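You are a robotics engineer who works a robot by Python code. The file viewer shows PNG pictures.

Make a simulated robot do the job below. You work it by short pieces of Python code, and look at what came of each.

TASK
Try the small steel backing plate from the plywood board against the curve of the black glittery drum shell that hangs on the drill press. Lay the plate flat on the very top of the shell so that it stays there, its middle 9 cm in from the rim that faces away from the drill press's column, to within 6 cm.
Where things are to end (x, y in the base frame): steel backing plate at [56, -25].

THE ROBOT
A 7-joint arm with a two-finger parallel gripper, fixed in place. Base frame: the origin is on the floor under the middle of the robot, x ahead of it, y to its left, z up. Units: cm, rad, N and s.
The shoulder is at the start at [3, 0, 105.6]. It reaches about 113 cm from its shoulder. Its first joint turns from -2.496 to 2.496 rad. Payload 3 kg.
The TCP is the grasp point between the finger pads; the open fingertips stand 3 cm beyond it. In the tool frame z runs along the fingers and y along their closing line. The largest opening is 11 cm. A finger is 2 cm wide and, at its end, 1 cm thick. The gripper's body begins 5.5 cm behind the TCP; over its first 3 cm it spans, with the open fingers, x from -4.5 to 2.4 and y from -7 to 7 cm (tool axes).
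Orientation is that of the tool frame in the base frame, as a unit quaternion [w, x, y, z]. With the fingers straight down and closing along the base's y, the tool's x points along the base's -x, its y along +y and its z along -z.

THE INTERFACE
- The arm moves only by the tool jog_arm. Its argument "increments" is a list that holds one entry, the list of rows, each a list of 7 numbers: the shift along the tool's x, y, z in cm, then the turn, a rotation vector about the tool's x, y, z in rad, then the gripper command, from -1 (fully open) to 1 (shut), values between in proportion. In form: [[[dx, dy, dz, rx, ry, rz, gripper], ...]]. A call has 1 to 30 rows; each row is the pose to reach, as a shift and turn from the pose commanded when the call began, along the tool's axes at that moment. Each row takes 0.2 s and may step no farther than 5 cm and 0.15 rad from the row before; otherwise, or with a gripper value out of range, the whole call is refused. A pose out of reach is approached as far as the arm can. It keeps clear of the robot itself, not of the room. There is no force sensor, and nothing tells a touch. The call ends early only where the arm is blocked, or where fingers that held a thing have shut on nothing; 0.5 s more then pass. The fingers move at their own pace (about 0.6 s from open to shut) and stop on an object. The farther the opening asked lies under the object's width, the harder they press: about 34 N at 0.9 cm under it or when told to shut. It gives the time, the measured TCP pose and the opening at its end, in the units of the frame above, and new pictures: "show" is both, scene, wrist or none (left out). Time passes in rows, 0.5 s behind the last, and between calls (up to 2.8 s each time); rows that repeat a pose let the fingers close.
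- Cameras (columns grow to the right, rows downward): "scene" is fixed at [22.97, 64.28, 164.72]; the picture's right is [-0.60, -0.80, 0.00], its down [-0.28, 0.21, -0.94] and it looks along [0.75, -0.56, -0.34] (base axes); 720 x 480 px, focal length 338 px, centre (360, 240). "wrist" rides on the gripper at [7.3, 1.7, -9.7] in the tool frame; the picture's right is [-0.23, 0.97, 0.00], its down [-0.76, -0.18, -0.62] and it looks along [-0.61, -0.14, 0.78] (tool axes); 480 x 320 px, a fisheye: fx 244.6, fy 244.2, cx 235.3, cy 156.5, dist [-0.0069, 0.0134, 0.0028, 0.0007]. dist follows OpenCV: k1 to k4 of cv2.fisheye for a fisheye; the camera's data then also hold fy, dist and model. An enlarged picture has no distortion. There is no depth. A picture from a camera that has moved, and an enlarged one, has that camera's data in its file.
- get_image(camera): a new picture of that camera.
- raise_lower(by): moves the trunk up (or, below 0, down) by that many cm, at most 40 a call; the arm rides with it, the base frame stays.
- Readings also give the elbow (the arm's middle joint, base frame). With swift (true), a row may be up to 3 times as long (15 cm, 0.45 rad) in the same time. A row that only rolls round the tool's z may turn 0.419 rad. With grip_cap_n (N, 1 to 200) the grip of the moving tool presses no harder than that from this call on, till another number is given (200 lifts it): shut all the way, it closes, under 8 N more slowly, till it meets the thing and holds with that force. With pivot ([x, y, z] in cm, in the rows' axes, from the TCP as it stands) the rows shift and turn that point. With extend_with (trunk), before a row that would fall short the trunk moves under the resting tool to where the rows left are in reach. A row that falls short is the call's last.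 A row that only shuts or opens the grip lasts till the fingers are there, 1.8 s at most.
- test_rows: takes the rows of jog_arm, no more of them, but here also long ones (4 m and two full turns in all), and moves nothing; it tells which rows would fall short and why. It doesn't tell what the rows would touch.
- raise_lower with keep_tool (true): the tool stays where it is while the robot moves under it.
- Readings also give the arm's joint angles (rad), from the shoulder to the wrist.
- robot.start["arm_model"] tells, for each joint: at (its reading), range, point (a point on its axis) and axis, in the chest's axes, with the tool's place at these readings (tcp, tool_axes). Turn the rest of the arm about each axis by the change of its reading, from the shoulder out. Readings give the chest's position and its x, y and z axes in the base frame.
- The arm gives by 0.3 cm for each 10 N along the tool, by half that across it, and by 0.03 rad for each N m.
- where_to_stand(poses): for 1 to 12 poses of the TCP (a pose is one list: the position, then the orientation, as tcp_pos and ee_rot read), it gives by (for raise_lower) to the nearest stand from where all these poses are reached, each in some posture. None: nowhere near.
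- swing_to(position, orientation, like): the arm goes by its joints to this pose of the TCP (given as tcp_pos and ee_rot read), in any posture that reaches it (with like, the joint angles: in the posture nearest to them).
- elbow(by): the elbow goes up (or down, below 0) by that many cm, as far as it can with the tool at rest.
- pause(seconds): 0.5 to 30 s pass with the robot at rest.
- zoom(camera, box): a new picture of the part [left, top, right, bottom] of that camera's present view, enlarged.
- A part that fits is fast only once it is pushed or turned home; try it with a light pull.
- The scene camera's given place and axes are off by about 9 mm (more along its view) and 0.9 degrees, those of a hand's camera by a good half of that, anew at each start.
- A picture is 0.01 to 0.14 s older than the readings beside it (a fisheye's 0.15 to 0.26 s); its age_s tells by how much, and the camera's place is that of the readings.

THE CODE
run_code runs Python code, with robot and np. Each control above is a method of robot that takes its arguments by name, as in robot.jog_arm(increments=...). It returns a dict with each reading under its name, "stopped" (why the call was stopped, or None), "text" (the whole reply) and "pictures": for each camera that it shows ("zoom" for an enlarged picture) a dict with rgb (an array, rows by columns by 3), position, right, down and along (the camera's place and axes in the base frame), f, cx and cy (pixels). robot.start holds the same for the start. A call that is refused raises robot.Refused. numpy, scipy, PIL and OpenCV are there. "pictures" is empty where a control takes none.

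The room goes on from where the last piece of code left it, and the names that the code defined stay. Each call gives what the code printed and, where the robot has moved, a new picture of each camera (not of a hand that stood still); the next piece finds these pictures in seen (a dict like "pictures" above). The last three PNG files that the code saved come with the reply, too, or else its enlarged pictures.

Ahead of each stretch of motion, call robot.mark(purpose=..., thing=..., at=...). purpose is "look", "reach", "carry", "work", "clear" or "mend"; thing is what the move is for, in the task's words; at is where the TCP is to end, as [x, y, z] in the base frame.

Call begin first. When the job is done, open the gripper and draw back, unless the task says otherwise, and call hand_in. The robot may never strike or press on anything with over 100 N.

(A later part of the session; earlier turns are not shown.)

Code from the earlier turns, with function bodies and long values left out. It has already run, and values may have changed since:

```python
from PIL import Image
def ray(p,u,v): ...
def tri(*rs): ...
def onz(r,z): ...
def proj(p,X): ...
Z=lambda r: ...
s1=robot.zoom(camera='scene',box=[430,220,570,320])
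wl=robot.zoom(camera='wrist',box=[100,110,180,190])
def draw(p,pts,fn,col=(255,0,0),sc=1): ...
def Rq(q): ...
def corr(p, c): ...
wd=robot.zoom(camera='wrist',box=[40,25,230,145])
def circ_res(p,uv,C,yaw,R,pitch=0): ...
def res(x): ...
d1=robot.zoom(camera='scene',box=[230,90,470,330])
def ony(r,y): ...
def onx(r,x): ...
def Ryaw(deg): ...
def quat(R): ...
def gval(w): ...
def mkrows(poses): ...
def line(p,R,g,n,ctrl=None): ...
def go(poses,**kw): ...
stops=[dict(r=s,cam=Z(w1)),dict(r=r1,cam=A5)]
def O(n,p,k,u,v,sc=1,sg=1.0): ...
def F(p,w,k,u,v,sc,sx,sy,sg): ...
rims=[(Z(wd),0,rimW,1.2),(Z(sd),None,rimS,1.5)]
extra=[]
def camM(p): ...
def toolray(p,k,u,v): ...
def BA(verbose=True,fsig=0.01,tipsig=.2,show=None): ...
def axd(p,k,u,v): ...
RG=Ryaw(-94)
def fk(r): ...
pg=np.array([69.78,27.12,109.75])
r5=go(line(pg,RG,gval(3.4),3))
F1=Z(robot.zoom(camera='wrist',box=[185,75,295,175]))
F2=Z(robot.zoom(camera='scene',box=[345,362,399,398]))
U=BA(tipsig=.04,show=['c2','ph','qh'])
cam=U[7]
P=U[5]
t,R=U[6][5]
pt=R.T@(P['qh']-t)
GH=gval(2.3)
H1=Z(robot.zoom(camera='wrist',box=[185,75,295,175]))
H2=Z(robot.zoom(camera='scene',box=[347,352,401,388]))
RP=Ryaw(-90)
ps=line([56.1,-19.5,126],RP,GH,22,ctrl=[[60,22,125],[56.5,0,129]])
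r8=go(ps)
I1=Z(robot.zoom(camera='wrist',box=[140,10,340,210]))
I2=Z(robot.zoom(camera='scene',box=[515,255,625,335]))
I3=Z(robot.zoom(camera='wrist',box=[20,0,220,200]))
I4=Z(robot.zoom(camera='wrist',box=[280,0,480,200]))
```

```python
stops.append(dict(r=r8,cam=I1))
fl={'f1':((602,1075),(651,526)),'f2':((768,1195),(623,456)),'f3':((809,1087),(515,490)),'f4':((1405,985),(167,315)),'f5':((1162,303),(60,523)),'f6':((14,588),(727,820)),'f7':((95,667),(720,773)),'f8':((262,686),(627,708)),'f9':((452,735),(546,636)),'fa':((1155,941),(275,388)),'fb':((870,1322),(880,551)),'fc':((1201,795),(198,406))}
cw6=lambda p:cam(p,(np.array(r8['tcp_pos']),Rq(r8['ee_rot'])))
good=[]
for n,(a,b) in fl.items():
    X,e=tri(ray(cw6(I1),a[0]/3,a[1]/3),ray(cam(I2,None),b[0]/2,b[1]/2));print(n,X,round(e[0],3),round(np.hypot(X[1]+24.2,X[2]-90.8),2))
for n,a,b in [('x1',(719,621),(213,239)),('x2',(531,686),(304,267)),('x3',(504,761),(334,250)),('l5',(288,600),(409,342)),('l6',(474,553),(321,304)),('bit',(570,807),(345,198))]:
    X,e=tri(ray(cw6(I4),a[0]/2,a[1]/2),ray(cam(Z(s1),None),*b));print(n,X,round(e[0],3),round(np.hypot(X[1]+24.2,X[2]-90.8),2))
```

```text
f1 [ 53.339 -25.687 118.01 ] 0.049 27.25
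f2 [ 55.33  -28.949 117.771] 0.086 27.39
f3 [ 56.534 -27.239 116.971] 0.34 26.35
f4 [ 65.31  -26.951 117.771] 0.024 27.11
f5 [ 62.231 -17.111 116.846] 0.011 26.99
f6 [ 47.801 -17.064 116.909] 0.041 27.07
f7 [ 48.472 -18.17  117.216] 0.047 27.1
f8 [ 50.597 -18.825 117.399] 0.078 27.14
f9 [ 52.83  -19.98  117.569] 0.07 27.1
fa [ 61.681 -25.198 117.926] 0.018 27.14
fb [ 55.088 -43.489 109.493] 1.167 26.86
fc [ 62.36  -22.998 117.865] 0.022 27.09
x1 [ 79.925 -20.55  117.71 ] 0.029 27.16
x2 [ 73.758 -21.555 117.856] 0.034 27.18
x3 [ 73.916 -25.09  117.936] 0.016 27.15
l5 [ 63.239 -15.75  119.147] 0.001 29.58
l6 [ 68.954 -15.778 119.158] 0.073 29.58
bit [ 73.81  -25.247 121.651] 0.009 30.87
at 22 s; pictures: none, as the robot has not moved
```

```python
on=[]
for n,(a,b) in fl.items():
    if n in('f3','fb'): continue
    O(n,I1,6,*a,3,1.5);O(n,I2,None,*b,2,1.5);on.append(n)
for n,a,b in [('x1',(719,621),(213,239)),('x2',(531,686),(304,267)),('x3',(504,761),(334,250)),('l5',(288,600),(409,342)),('l6',(474,553),(321,304)),('bit',(570,807),(345,198))]:
    O(n,I4,6,*a,2,1);O(n,Z(s1),None,*b,1,1)
on+=['x1','x2','x3']
O('f1',Z(wd),0,647,1202,3,1);O('f2',Z(wd),0,608,1252,3,1);O('f6',Z(wd),0,780,1014,3,1);O('f6',Z(wl),0,186,108,2,2);O('f7',Z(wl),0,146,161,2,2)
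F(I1,1,6,518,823,3,1,-1,1.5);F(I1,1,6,821,758,3,1,1,1.5);F(I2,0,6,351,341,2,1,1,1.5);F(I2,0,6,485,396,2,1,-1,1.5)
rims.append((I3,6,np.array([(524,0),(548,150),(590,320),(645,480),(715,650),(800,815)])/2,1.5))
def rad(c,X):
    n=np.array([np.cos(c[3]),np.sin(c[3]),0]);return np.linalg.norm(np.cross(X-c[:3],n))
extra.append(lambda c,P,cam:[(rad(c,P[n])-c[4])/.05 for n in on])
def lugr(c,P,cam):
    r=np.array([rad(c,P['l%d'%i]) for i in range(1,7)]);return (r-r.mean())/.08
extra.append(lugr)
U=BA(tipsig=.04,show=['c2','f1','f2','fa','fc','x3','bit','l1','l3','l5']);cam=U[7];P=U[5];c=U[2]
print('crest at 9cm',c[0]+9,c[1]+9*c[3],c[2]+c[4]);print([np.degrees(np.arctan2(P[n][1]-c[1]-c[3]*(P[n][0]-c[0]),P[n][2]-c[2])) for n in('l5','l1','l3')])
```

```text
cost 71.66808181886117 274 max 3.375782146129069 339
cs [-0.629 -0.298 -1.029 -0.017 -0.003 -0.001] [0.158 0.131 0.263 0.002 0.002 0.001]
cw [-0.085 -0.252  0.712 -0.008 -0.002 -0.   ] [0.025 0.036 0.072 0.002 0.002 0.001]
circ [ 47.08  -24.626  90.221  -0.004  27.869] [0.079 0.122 0.153 0.002 0.125]
fg [ 0.969  0.09   2.996 -0.001 -0.003] [0.008 0.011 0.04  0.004 0.002]
[array([ 39.854,   9.414, 146.321]), array([ 58.12 ,  34.206, 122.043]), array([ 68.039,  32.8  , 113.12 ]), array([ 68.218,  32.756, 110.175]), array([ 69.799,  27.141, 110.408]), array([ 69.738,  27.195, 109.958]), array([ 55.988, -19.492, 126.113])]
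c2 [ 66.691  41.312 106.939] [0.061 0.051 0.068]
f1 [ 53.213 -25.518 118.072] [0.082 0.105 0.095]
f2 [ 55.197 -28.816 117.784] [0.088 0.129 0.103]
fa [ 61.48  -24.935 118.086] [0.086 0.114 0.097]
fc [ 62.159 -22.767 118.021] [0.083 0.101 0.094]
x3 [ 73.616 -24.842 118.084] [0.114 0.138 0.097]
bit [ 73.571 -25.091 121.706] [0.172 0.205 0.153]
l1 [ 63.143   2.406 103.925] [0.099 0.109 0.113]
l3 [68.399  4.291 81.178] [0.237 0.295 0.449]
l5 [ 63.081 -15.653 119.219] [0.081 0.091 0.103]
crest at 9cm 56.07961622648984 -24.657456033948947 118.09021625636157
[np.float64(17.294403931352477), np.float64(63.16443037571831), np.float64(107.32346291984769)]
at 22 s; pictures: none, as the robot has not moved
```

```python
robot.mark(purpose='carry',thing='steel backing plate',at=[56.1,-24.7,121.1])
r9=go(line([56.15,-24.72,121.6],RP,GH,8,ctrl=[[56.15,-24.2,124.8]]))
J1=Z(robot.zoom(camera='wrist',box=[140,10,340,210]))
J2=Z(robot.zoom(camera='scene',box=[530,278,590,318]))
Image.fromarray(J1['rgb']).resize((1440,1440),Image.BICUBIC).save('a.png')
Image.fromarray(J2['rgb']).resize((1440,960),Image.BICUBIC).save('b.png')
cw7=lambda p:cam(p,(np.array(r9['tcp_pos']),Rq(r9['ee_rot'])))
print(J1['position'])
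for n in on: print(n,proj(cw7(J1),P[n])*3)
```

```text
time_s: 23.6
tcp_pos: [55.99, -24.74, 121.9]
ee_rot: [0.0, 0.707, 0.707, -0.001]
opening: 2.75
joint angles: [0.194, 0.199, 0.178, 0.264, -0.295, 0.489, 1.204]
elbow: [34.91, -16.67, 153.3]
joints allow a turn about the tool's z of: [1.92, -4.189]
trunk travel left (down, up): [-43.4, 5.6]
chest position: [0.19, 0.04, 113.87]
chest axes: [[1.0, 0.0, -0.0005], [0.0, 1.0, 0.0001], [0.0005, -0.0001, 1.0]]
[ 57.87 -17.43 131.66]
f1 [454.638 950.732]
f2 [ 702.525 1127.646]
f4 [1612.249  809.46 ]
f5 [1305.751 -412.889]
f6 [-504.632  157.979]
f7 [-364.35   290.745]
f8 [-103.798  315.945]
f9 [190.894 397.012]
fa [1251.17   739.669]
fc [1333.24  494.22]
x1 [4361.674 -592.521]
x2 [3029.664  -85.995]
x3 [2750.84   422.776]
at 24 s; pictures: scene, wrist, a.png, b.png
```

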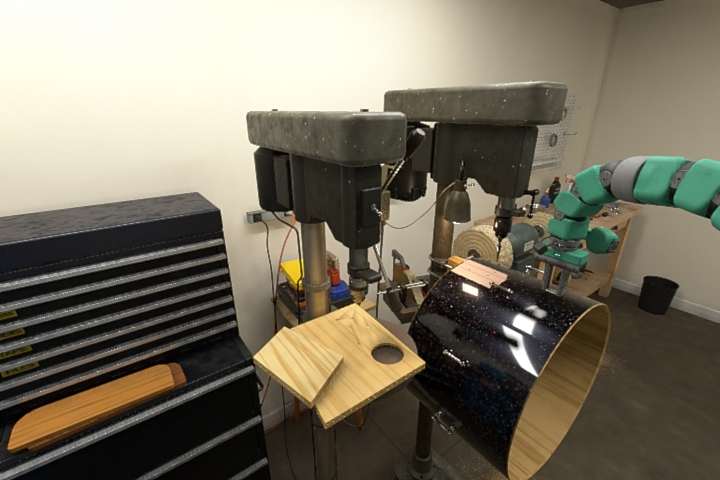

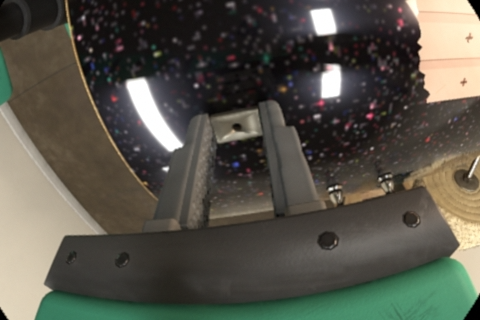

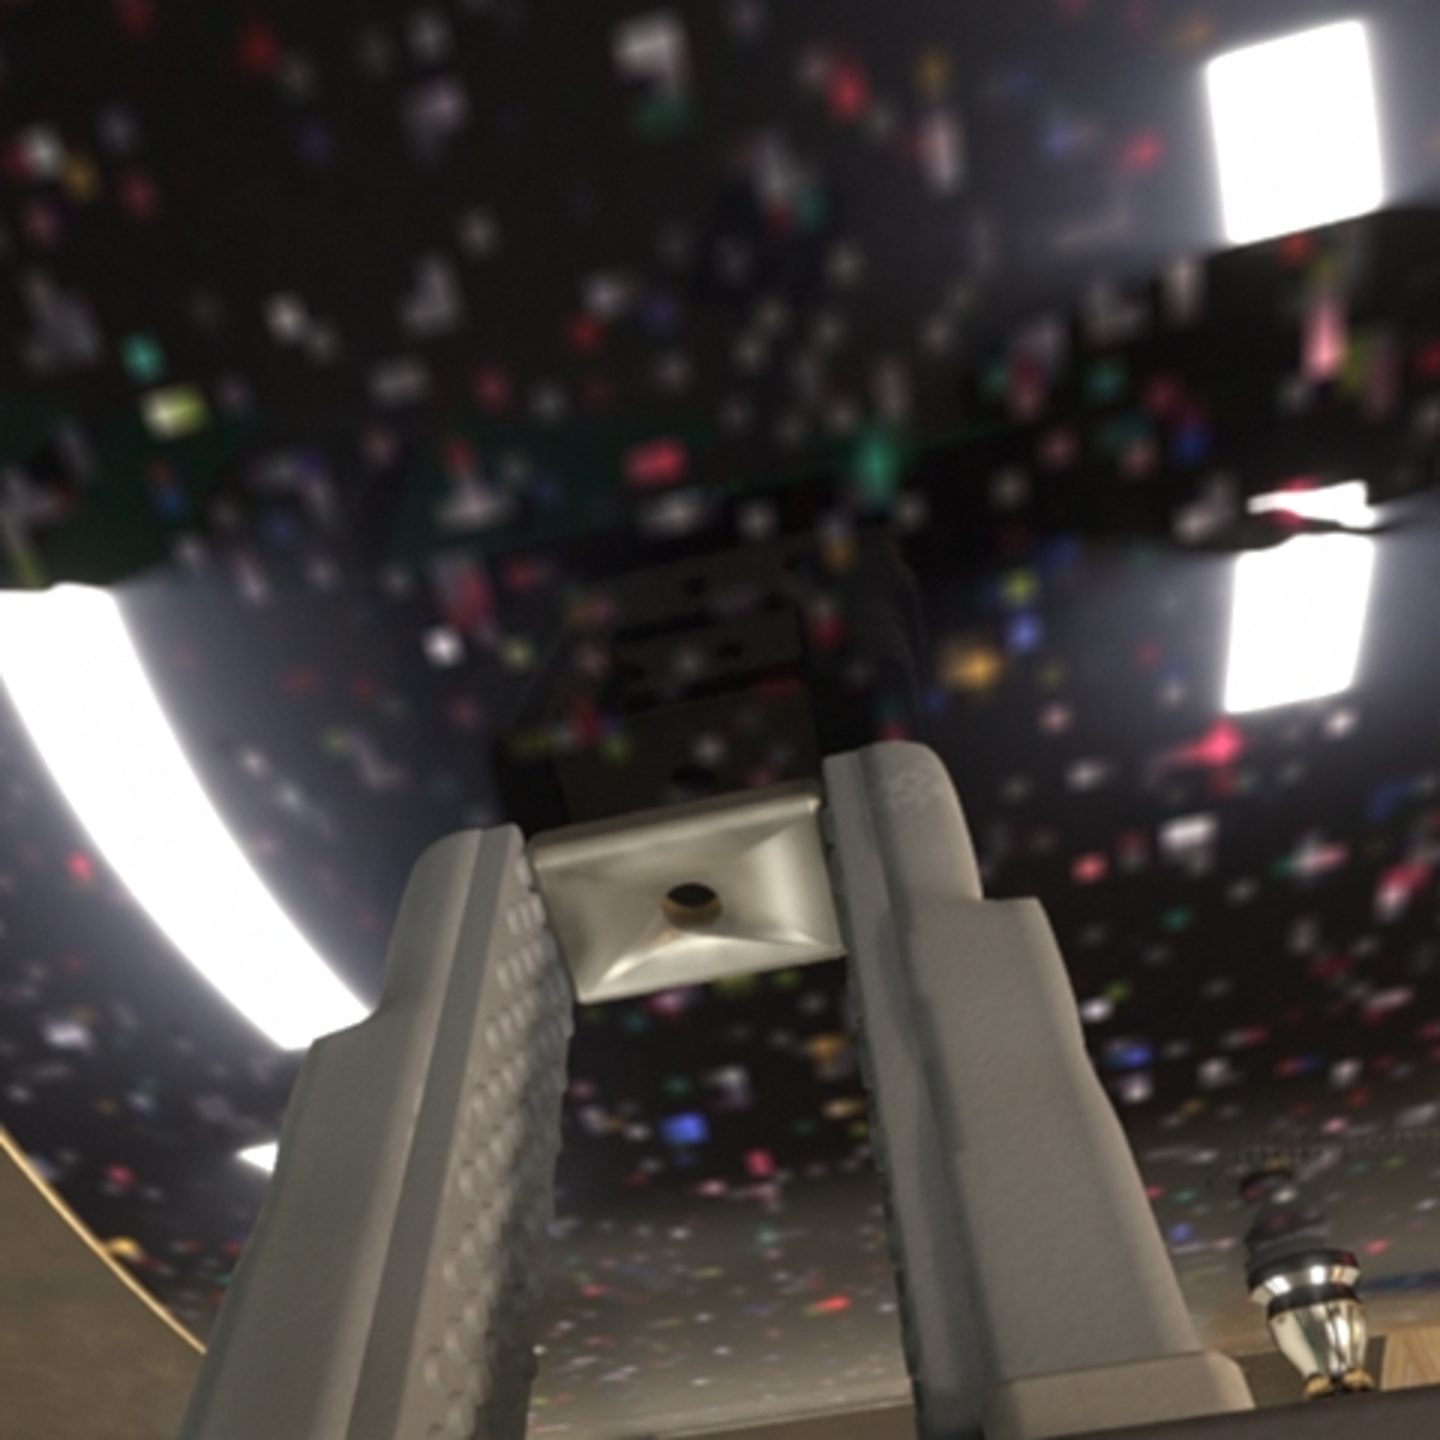

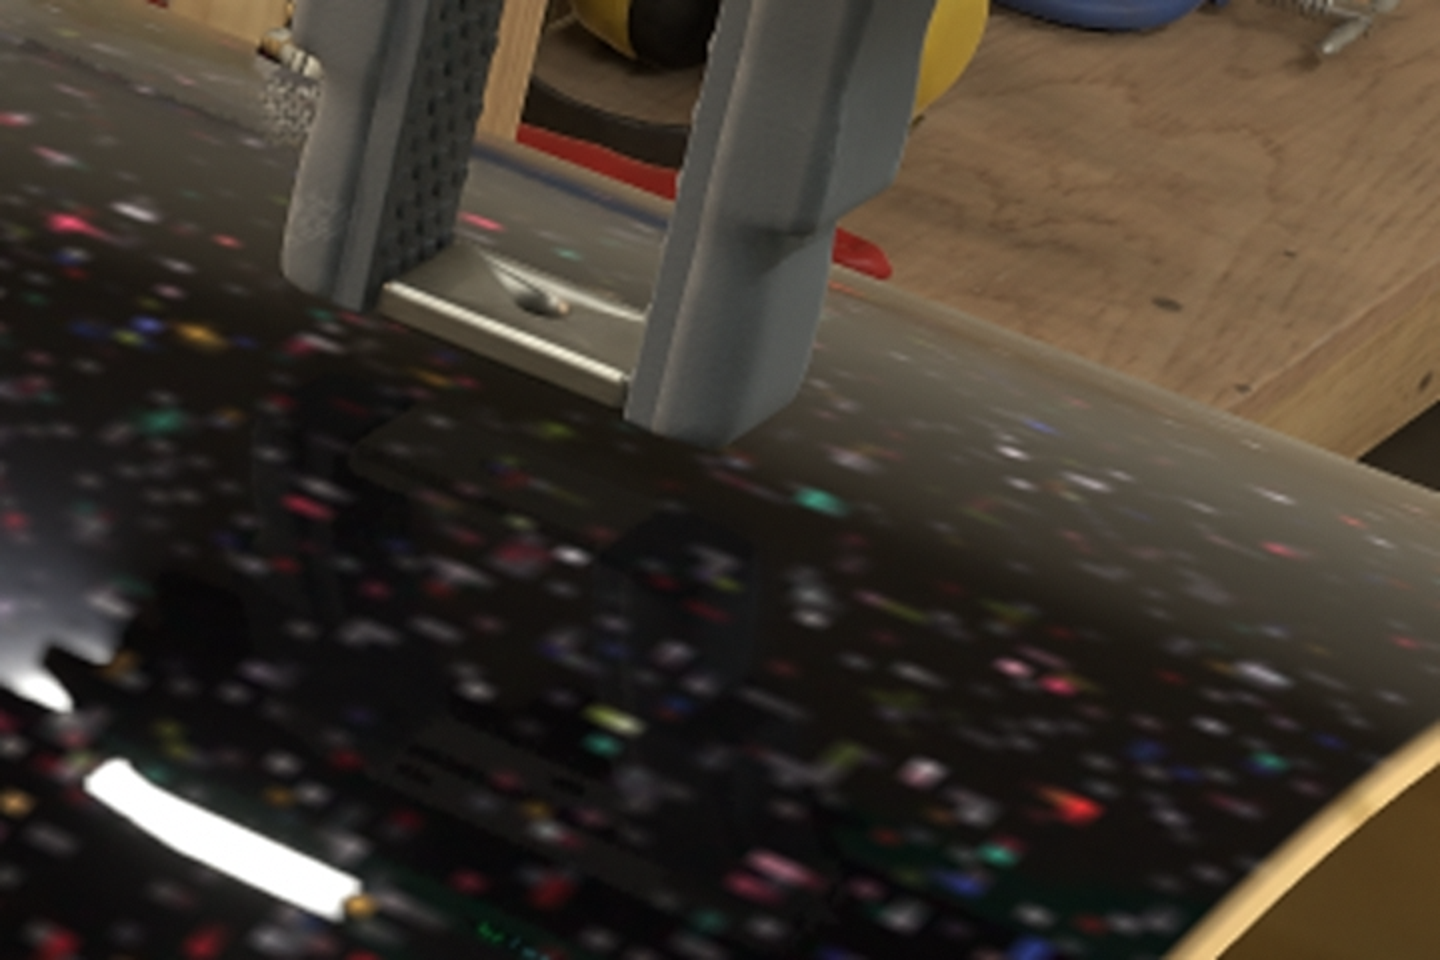

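```python
stops.append(dict(r=r9,cam=J1))
O('f2',J1,7,686,1128,3,1.5);O('f9',J1,7,175,411,3,2);O('fa',J1,7,1220,743,3,2)
O('f1',J2,None,820,499,2,2);O('f9',J2,None,613,719,2,2);O('fa',J2,None,70,222,2,2)
new={'g1':((143,357),(434,703),(602,744)),'g2':((657,462),(773,768),(307,506)),'g3':((1022,632),(1018,873),(146,324)),'g4':((441,647),None,(570,553)),'g5':((972,667),None,(201,335)),'g6':((1189,831),(1133,998),(136,210)),'g7':((876,463),None,(161,420))}
for n,(a,b,c_) in new.items():
    O(n,J1,7,*a,3,1.5);O(n,J2,None,*c_,2,1.5)
    if b:O(n,I1,6,*b,3,1.2)
    on.append(n)
F(J1,1,7,518,823,3,1,-1,1.5);F(J1,1,7,821,758,3,1,1,1.5);F(J2,0,7,362,314,2,1,1,1.5);F(J2,0,7,621,418,2,1,-1,1.5)
U=BA(tipsig=.04,show=['f1','g2','g4','g5']);cam=U[7];P=U[5];c=U[2]
t,R=U[6][7];b=t+R@[-.04,0,3.02]
print('crest',c[0]+9,c[1]+9*c[3],c[2]+c[4],'plate bottom',b,'gap',rad(c,b)-c[4],[round(rad(c,P[n])-c[4],2) for n in on])
```

```text
cost 79.31130001022461 322 max 3.2997653175489177 399
cs [-0.692 -0.356 -1.037 -0.018 -0.002 -0.   ] [0.153 0.122 0.253 0.001 0.002 0.001]
cw [-0.069 -0.248  0.708 -0.008 -0.003  0.001] [0.024 0.035 0.066 0.002 0.002 0.001]
circ [ 47.009 -24.647  90.145  -0.005  27.903] [0.061 0.108 0.138 0.002 0.122]
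fg [ 0.967  0.088  2.996 -0.001 -0.003] [0.008 0.009 0.04  0.004 0.002]
[array([ 39.825,   9.423, 146.324]), array([ 58.124,  34.209, 122.043]), array([ 68.041,  32.796, 113.116]), array([ 68.217,  32.755, 110.171]), array([ 69.79 ,  27.136, 110.404]), array([ 69.73 ,  27.193, 109.956]), array([ 55.937, -19.505, 126.08 ]), array([ 56.151, -24.704, 121.976])]
f1 [ 53.154 -25.535 118.034] [0.06  0.089 0.077]
g2 [ 56.67  -21.202 117.821] [0.05  0.056 0.07 ]
g4 [ 54.33  -22.301 117.953] [0.053 0.063 0.071]
g5 [ 59.136 -23.615 118.032] [0.056 0.069 0.074]
crest 56.00942229638089 -24.68903136827274 118.04848455073534 plate bottom [ 56.146 -24.748 118.956] gap 0.9074145765331778 [np.float64(-0.0), np.float64(0.0), np.float64(-0.01), np.float64(-0.01), np.float64(-0.03), np.float64(-0.02), np.float64(-0.0), np.float64(-0.02), np.float64(0.0), np.float64(-0.0), np.float64(-0.0), np.float64(0.01), np.float64(-0.01), np.float64(-0.03), np.float64(-0.01), np.float64(0.0), np.float64(0.01), np.float64(0.0), np.float64(0.02), np.float64(0.0)]
at 24 s; pictures: none, as the robot has not moved
```

```python
pp=np.array([56.1,-24.7,120.7])
robot.mark(purpose='carry',thing='steel backing plate',at=[56.1,-24.7,121.05])
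r10=go(line(pp,RP,GH,4))
K1=Z(robot.zoom(camera='wrist',box=[140,10,340,210]))
K2=Z(robot.zoom(camera='scene',box=[530,278,590,318]))
Image.fromarray(K1['rgb']).resize((1440,1440),Image.BICUBIC).save('a.png')
Image.fromarray(K2['rgb']).resize((1440,960),Image.BICUBIC).save('b.png')
print(K1['position'])
```

```text
time_s: 24.6
tcp_pos: [56.04, -24.76, 120.99]
ee_rot: [0.0, 0.707, 0.707, -0.002]
opening: 2.75
joint angles: [0.197, 0.199, 0.178, 0.271, -0.297, 0.478, 1.21]
elbow: [34.79, -16.79, 153.26]
joints allow a turn about the tool's z of: [1.92, -4.189]
trunk travel left (down, up): [-43.4, 5.6]
chest position: [0.19, 0.04, 113.87]
chest axes: [[1.0, 0.0, -0.0006], [0.0, 1.0, 0.0001], [0.0006, -0.0001, 1.0]]
[ 57.85 -17.46 130.82]
at 25 s; pictures: scene, wrist, a.png, b.png
```

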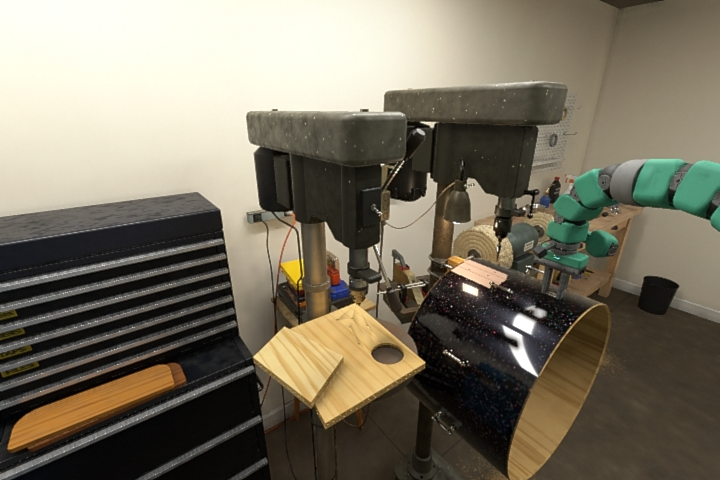

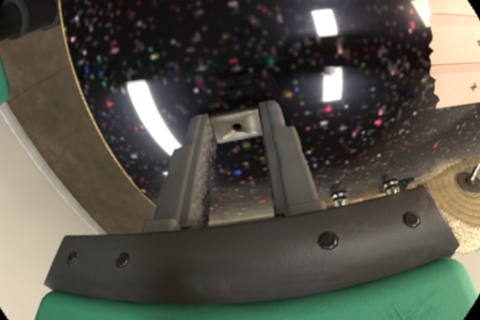

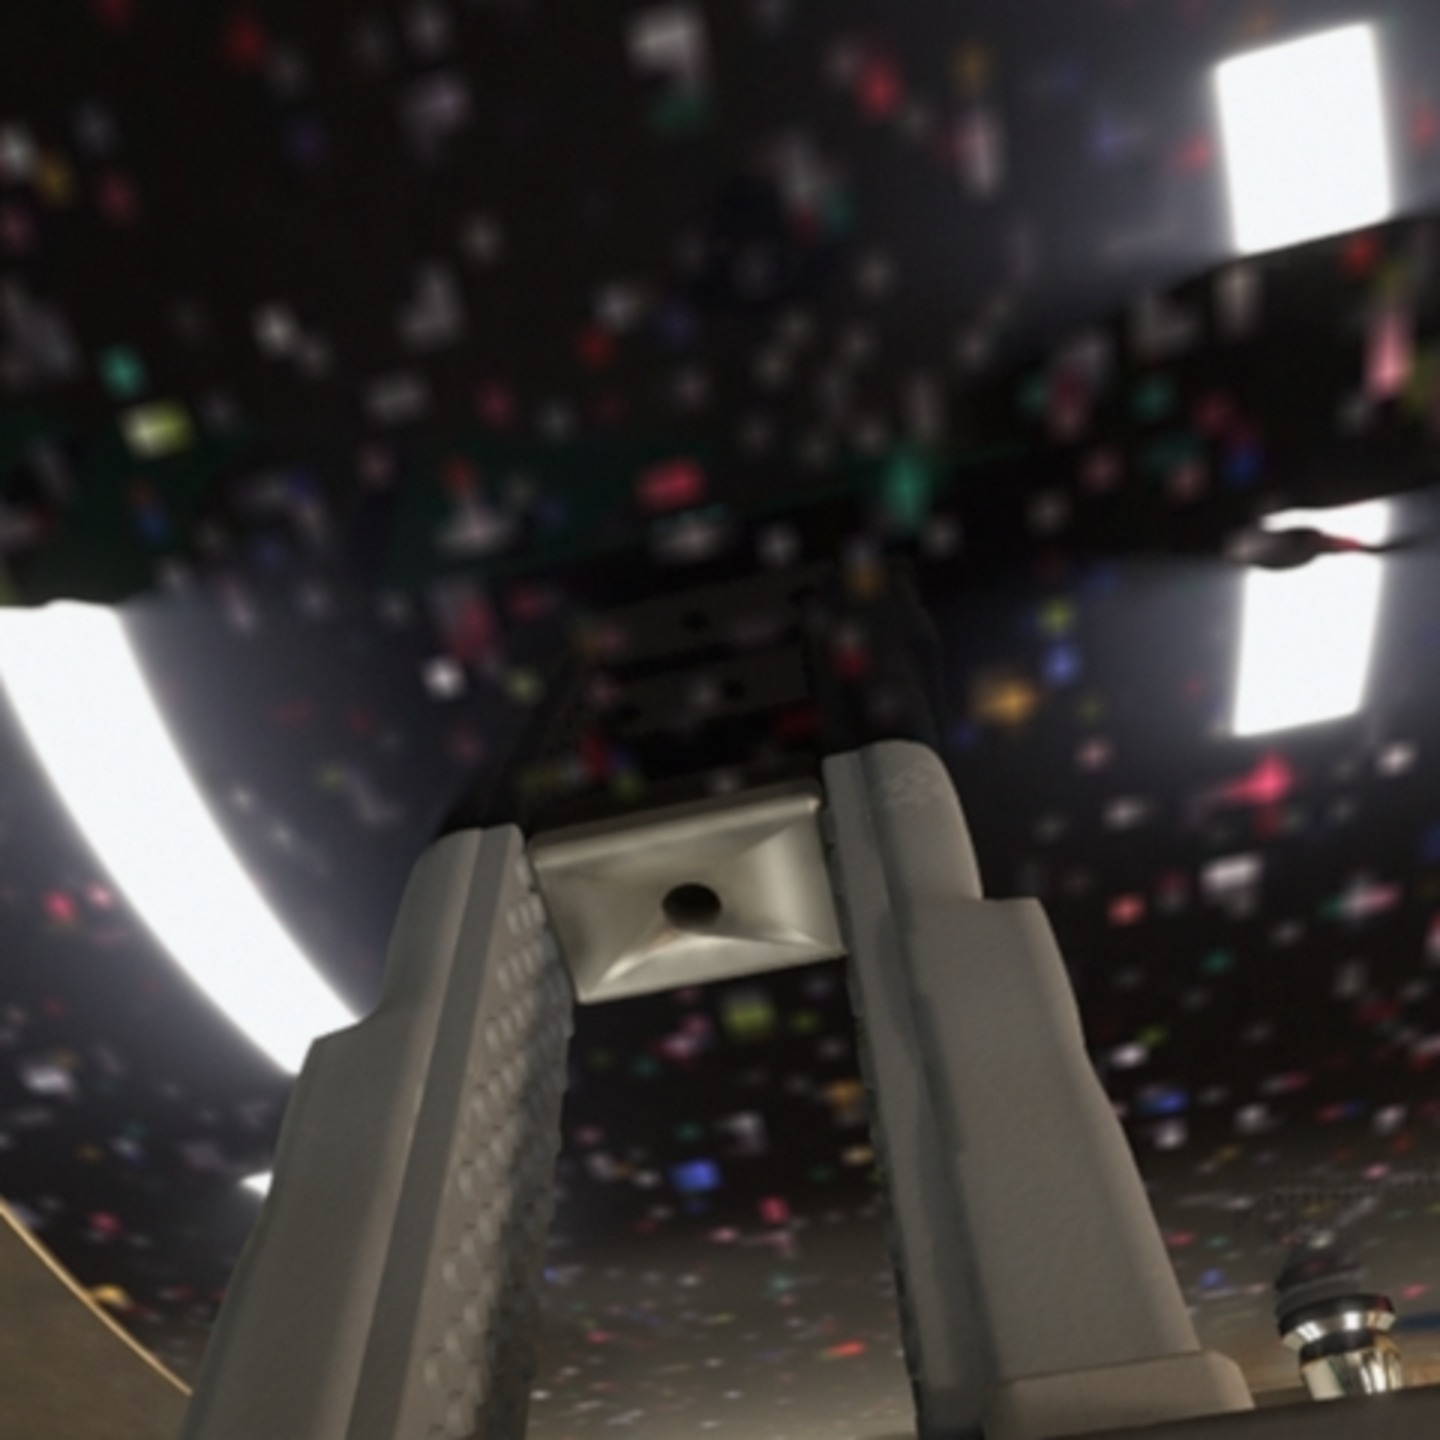

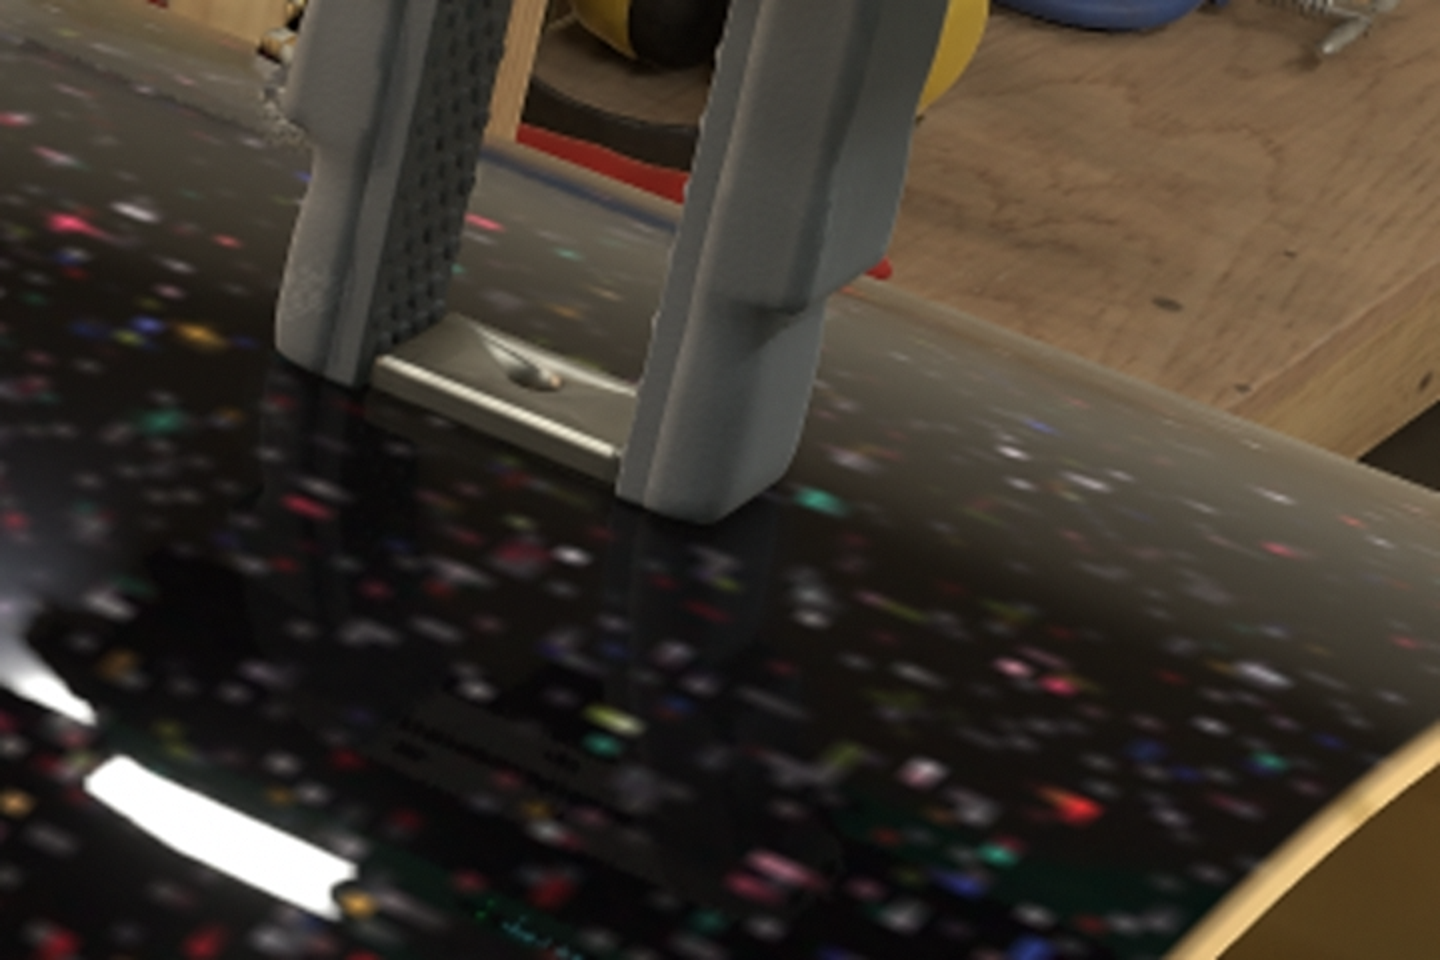

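```python
robot.mark(purpose='clear',thing='steel backing plate',at=[50,-23.5,133])
rel=[(pp,RP,gval(w)) for w in (3.0,3.6,4.5,5,5)]
up=[(p,R,gval(5+6*min(1,max(0,(i-2)/7)))) for i,(p,R,g) in enumerate(line([50,-23.5,133],RP,gval(5),10,ctrl=[[56.1,-24.7,125],[55,-24.5,129.5]]))]
r11=go(rel+up)
L2=Z(robot.zoom(camera='scene',box=[530,278,590,318]))
L1=Z(robot.zoom(camera='wrist',box=[160,0,360,160]))
L3=Z(robot.zoom(camera='scene',box=[230,90,470,330]))
Image.fromarray(L1['rgb']).resize((1440,1440),Image.BICUBIC).save('a.png')
Image.fromarray(L2['rgb']).resize((1440,960),Image.BICUBIC).save('b.png')
Image.fromarray(np.hstack([Z(d1)['rgb'],L3['rgb']])).save('c.png')
```

```text
time_s: 28.5
tcp_pos: [49.95, -23.47, 133.02]
ee_rot: [-0.002, 0.708, 0.706, 0.001]
opening: 10.98
joint angles: [0.211, 0.133, 0.161, 0.251, -0.295, 0.571, 1.194]
elbow: [27.48, -14.79, 159.96]
joints allow a turn about the tool's z of: [1.92, -4.189]
trunk travel left (down, up): [-43.4, 5.6]
chest position: [0.18, 0.05, 113.87]
chest axes: [[1.0, 0.0, -0.0005], [0.0, 1.0, 0.0], [0.0005, 0.0, 1.0]]
at 29 s; pictures: scene, wrist, a.png, b.png, c.png
```

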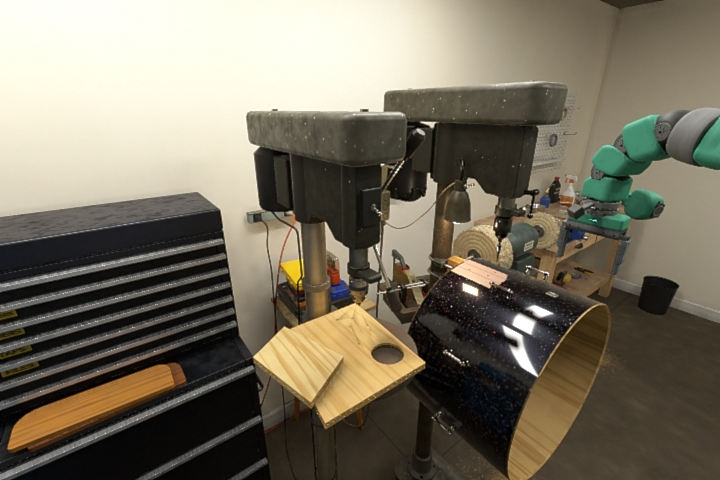

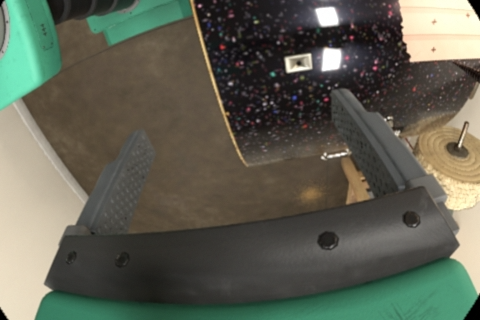

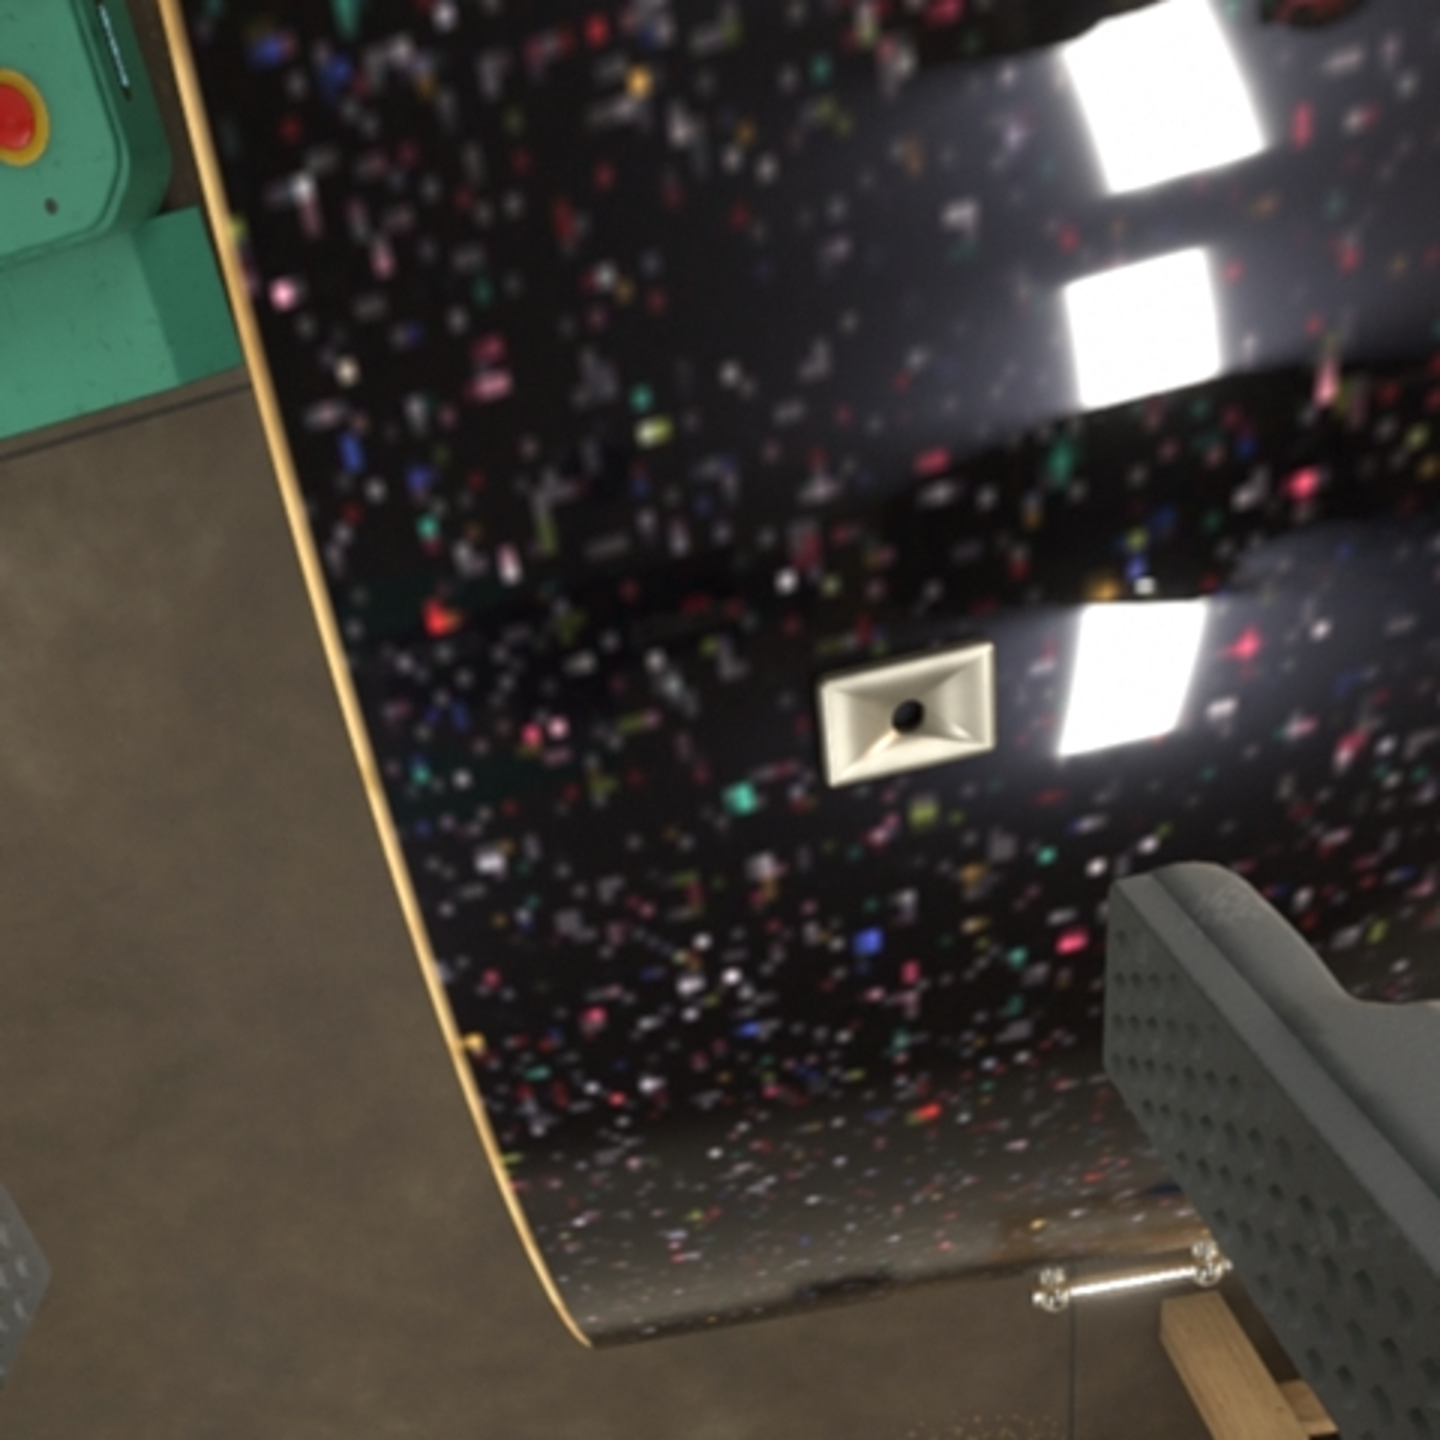

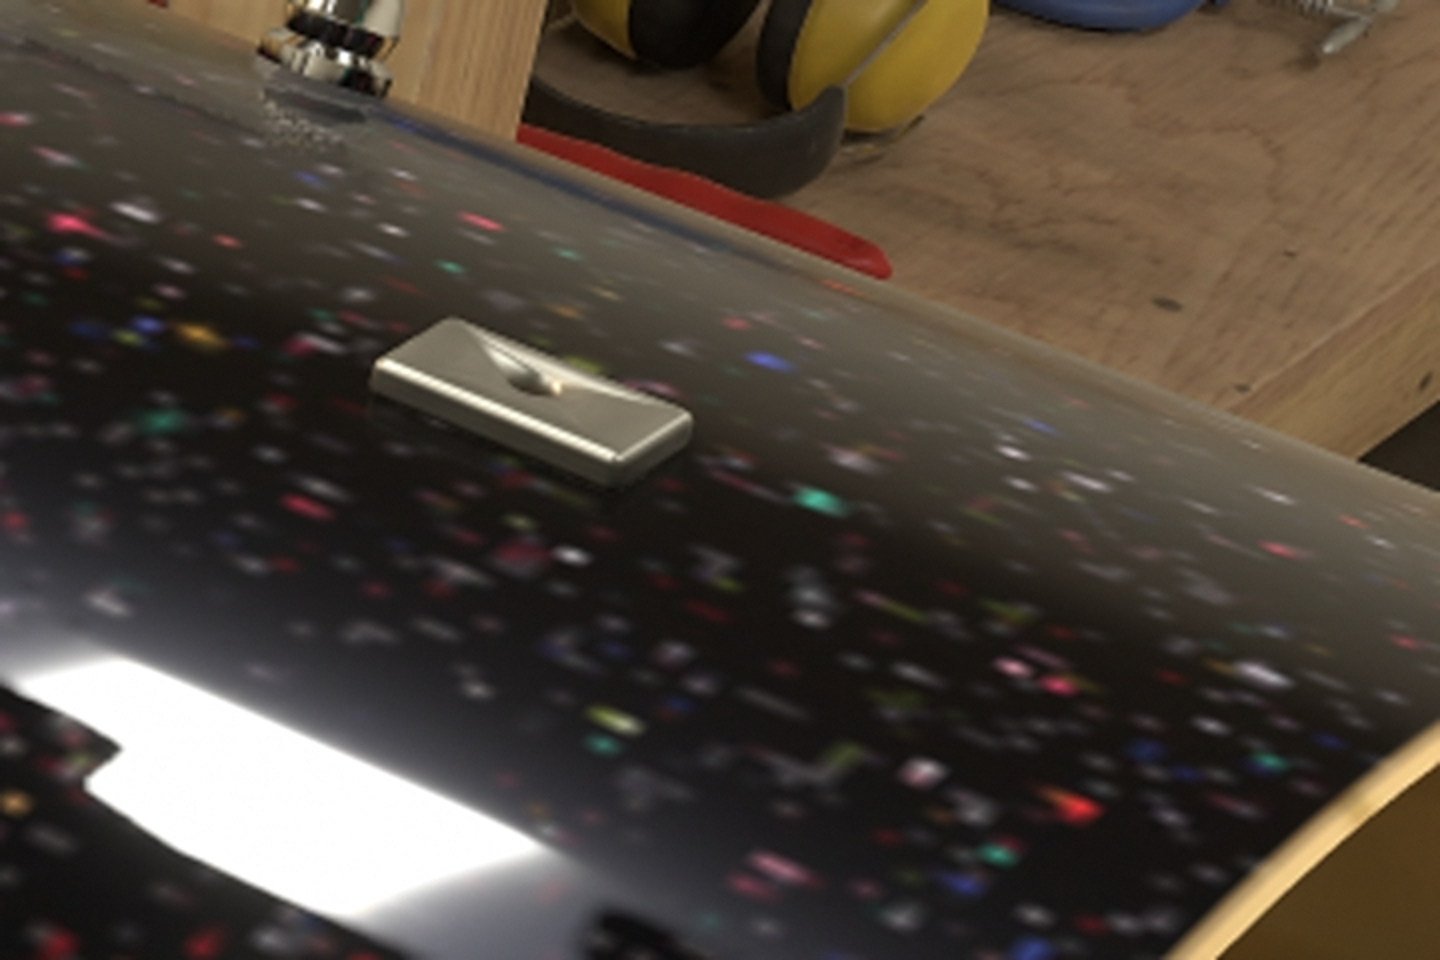

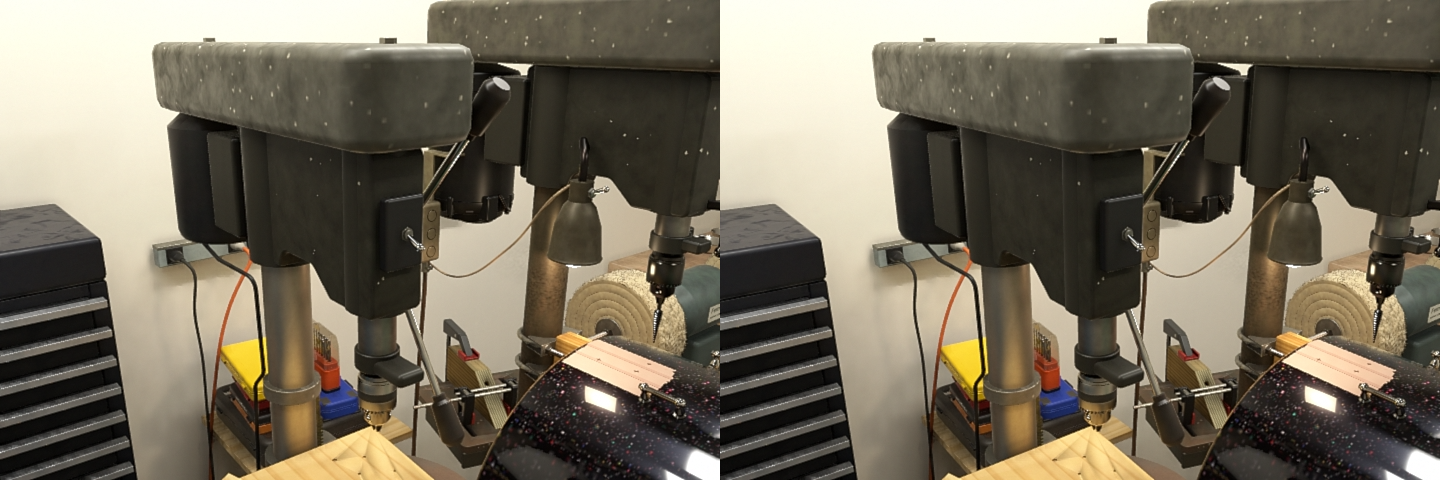

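```python
cwF=cam(L1,(np.array(r11['tcp_pos']),Rq(r11['ee_rot'])))
X,e=tri(ray(cwF,908/3,715/3),ray(cam(L2,None),535/2,380/2))
print('plate middle',X,e,'from rim',X[0]-c[0],'off crest',X[1]-(c[1]+9*c[3]))
```

```text
plate middle [ 56.013 -24.599 118.586] [np.float64(0.06398455243754285), np.float64(0.06398455243752904)] from rim 9.003373983038635 off crest 0.09005610784264206
at 29 s; pictures: none, as the robot has not moved
```

Request:
hand_in()

```text
Handed in.
```

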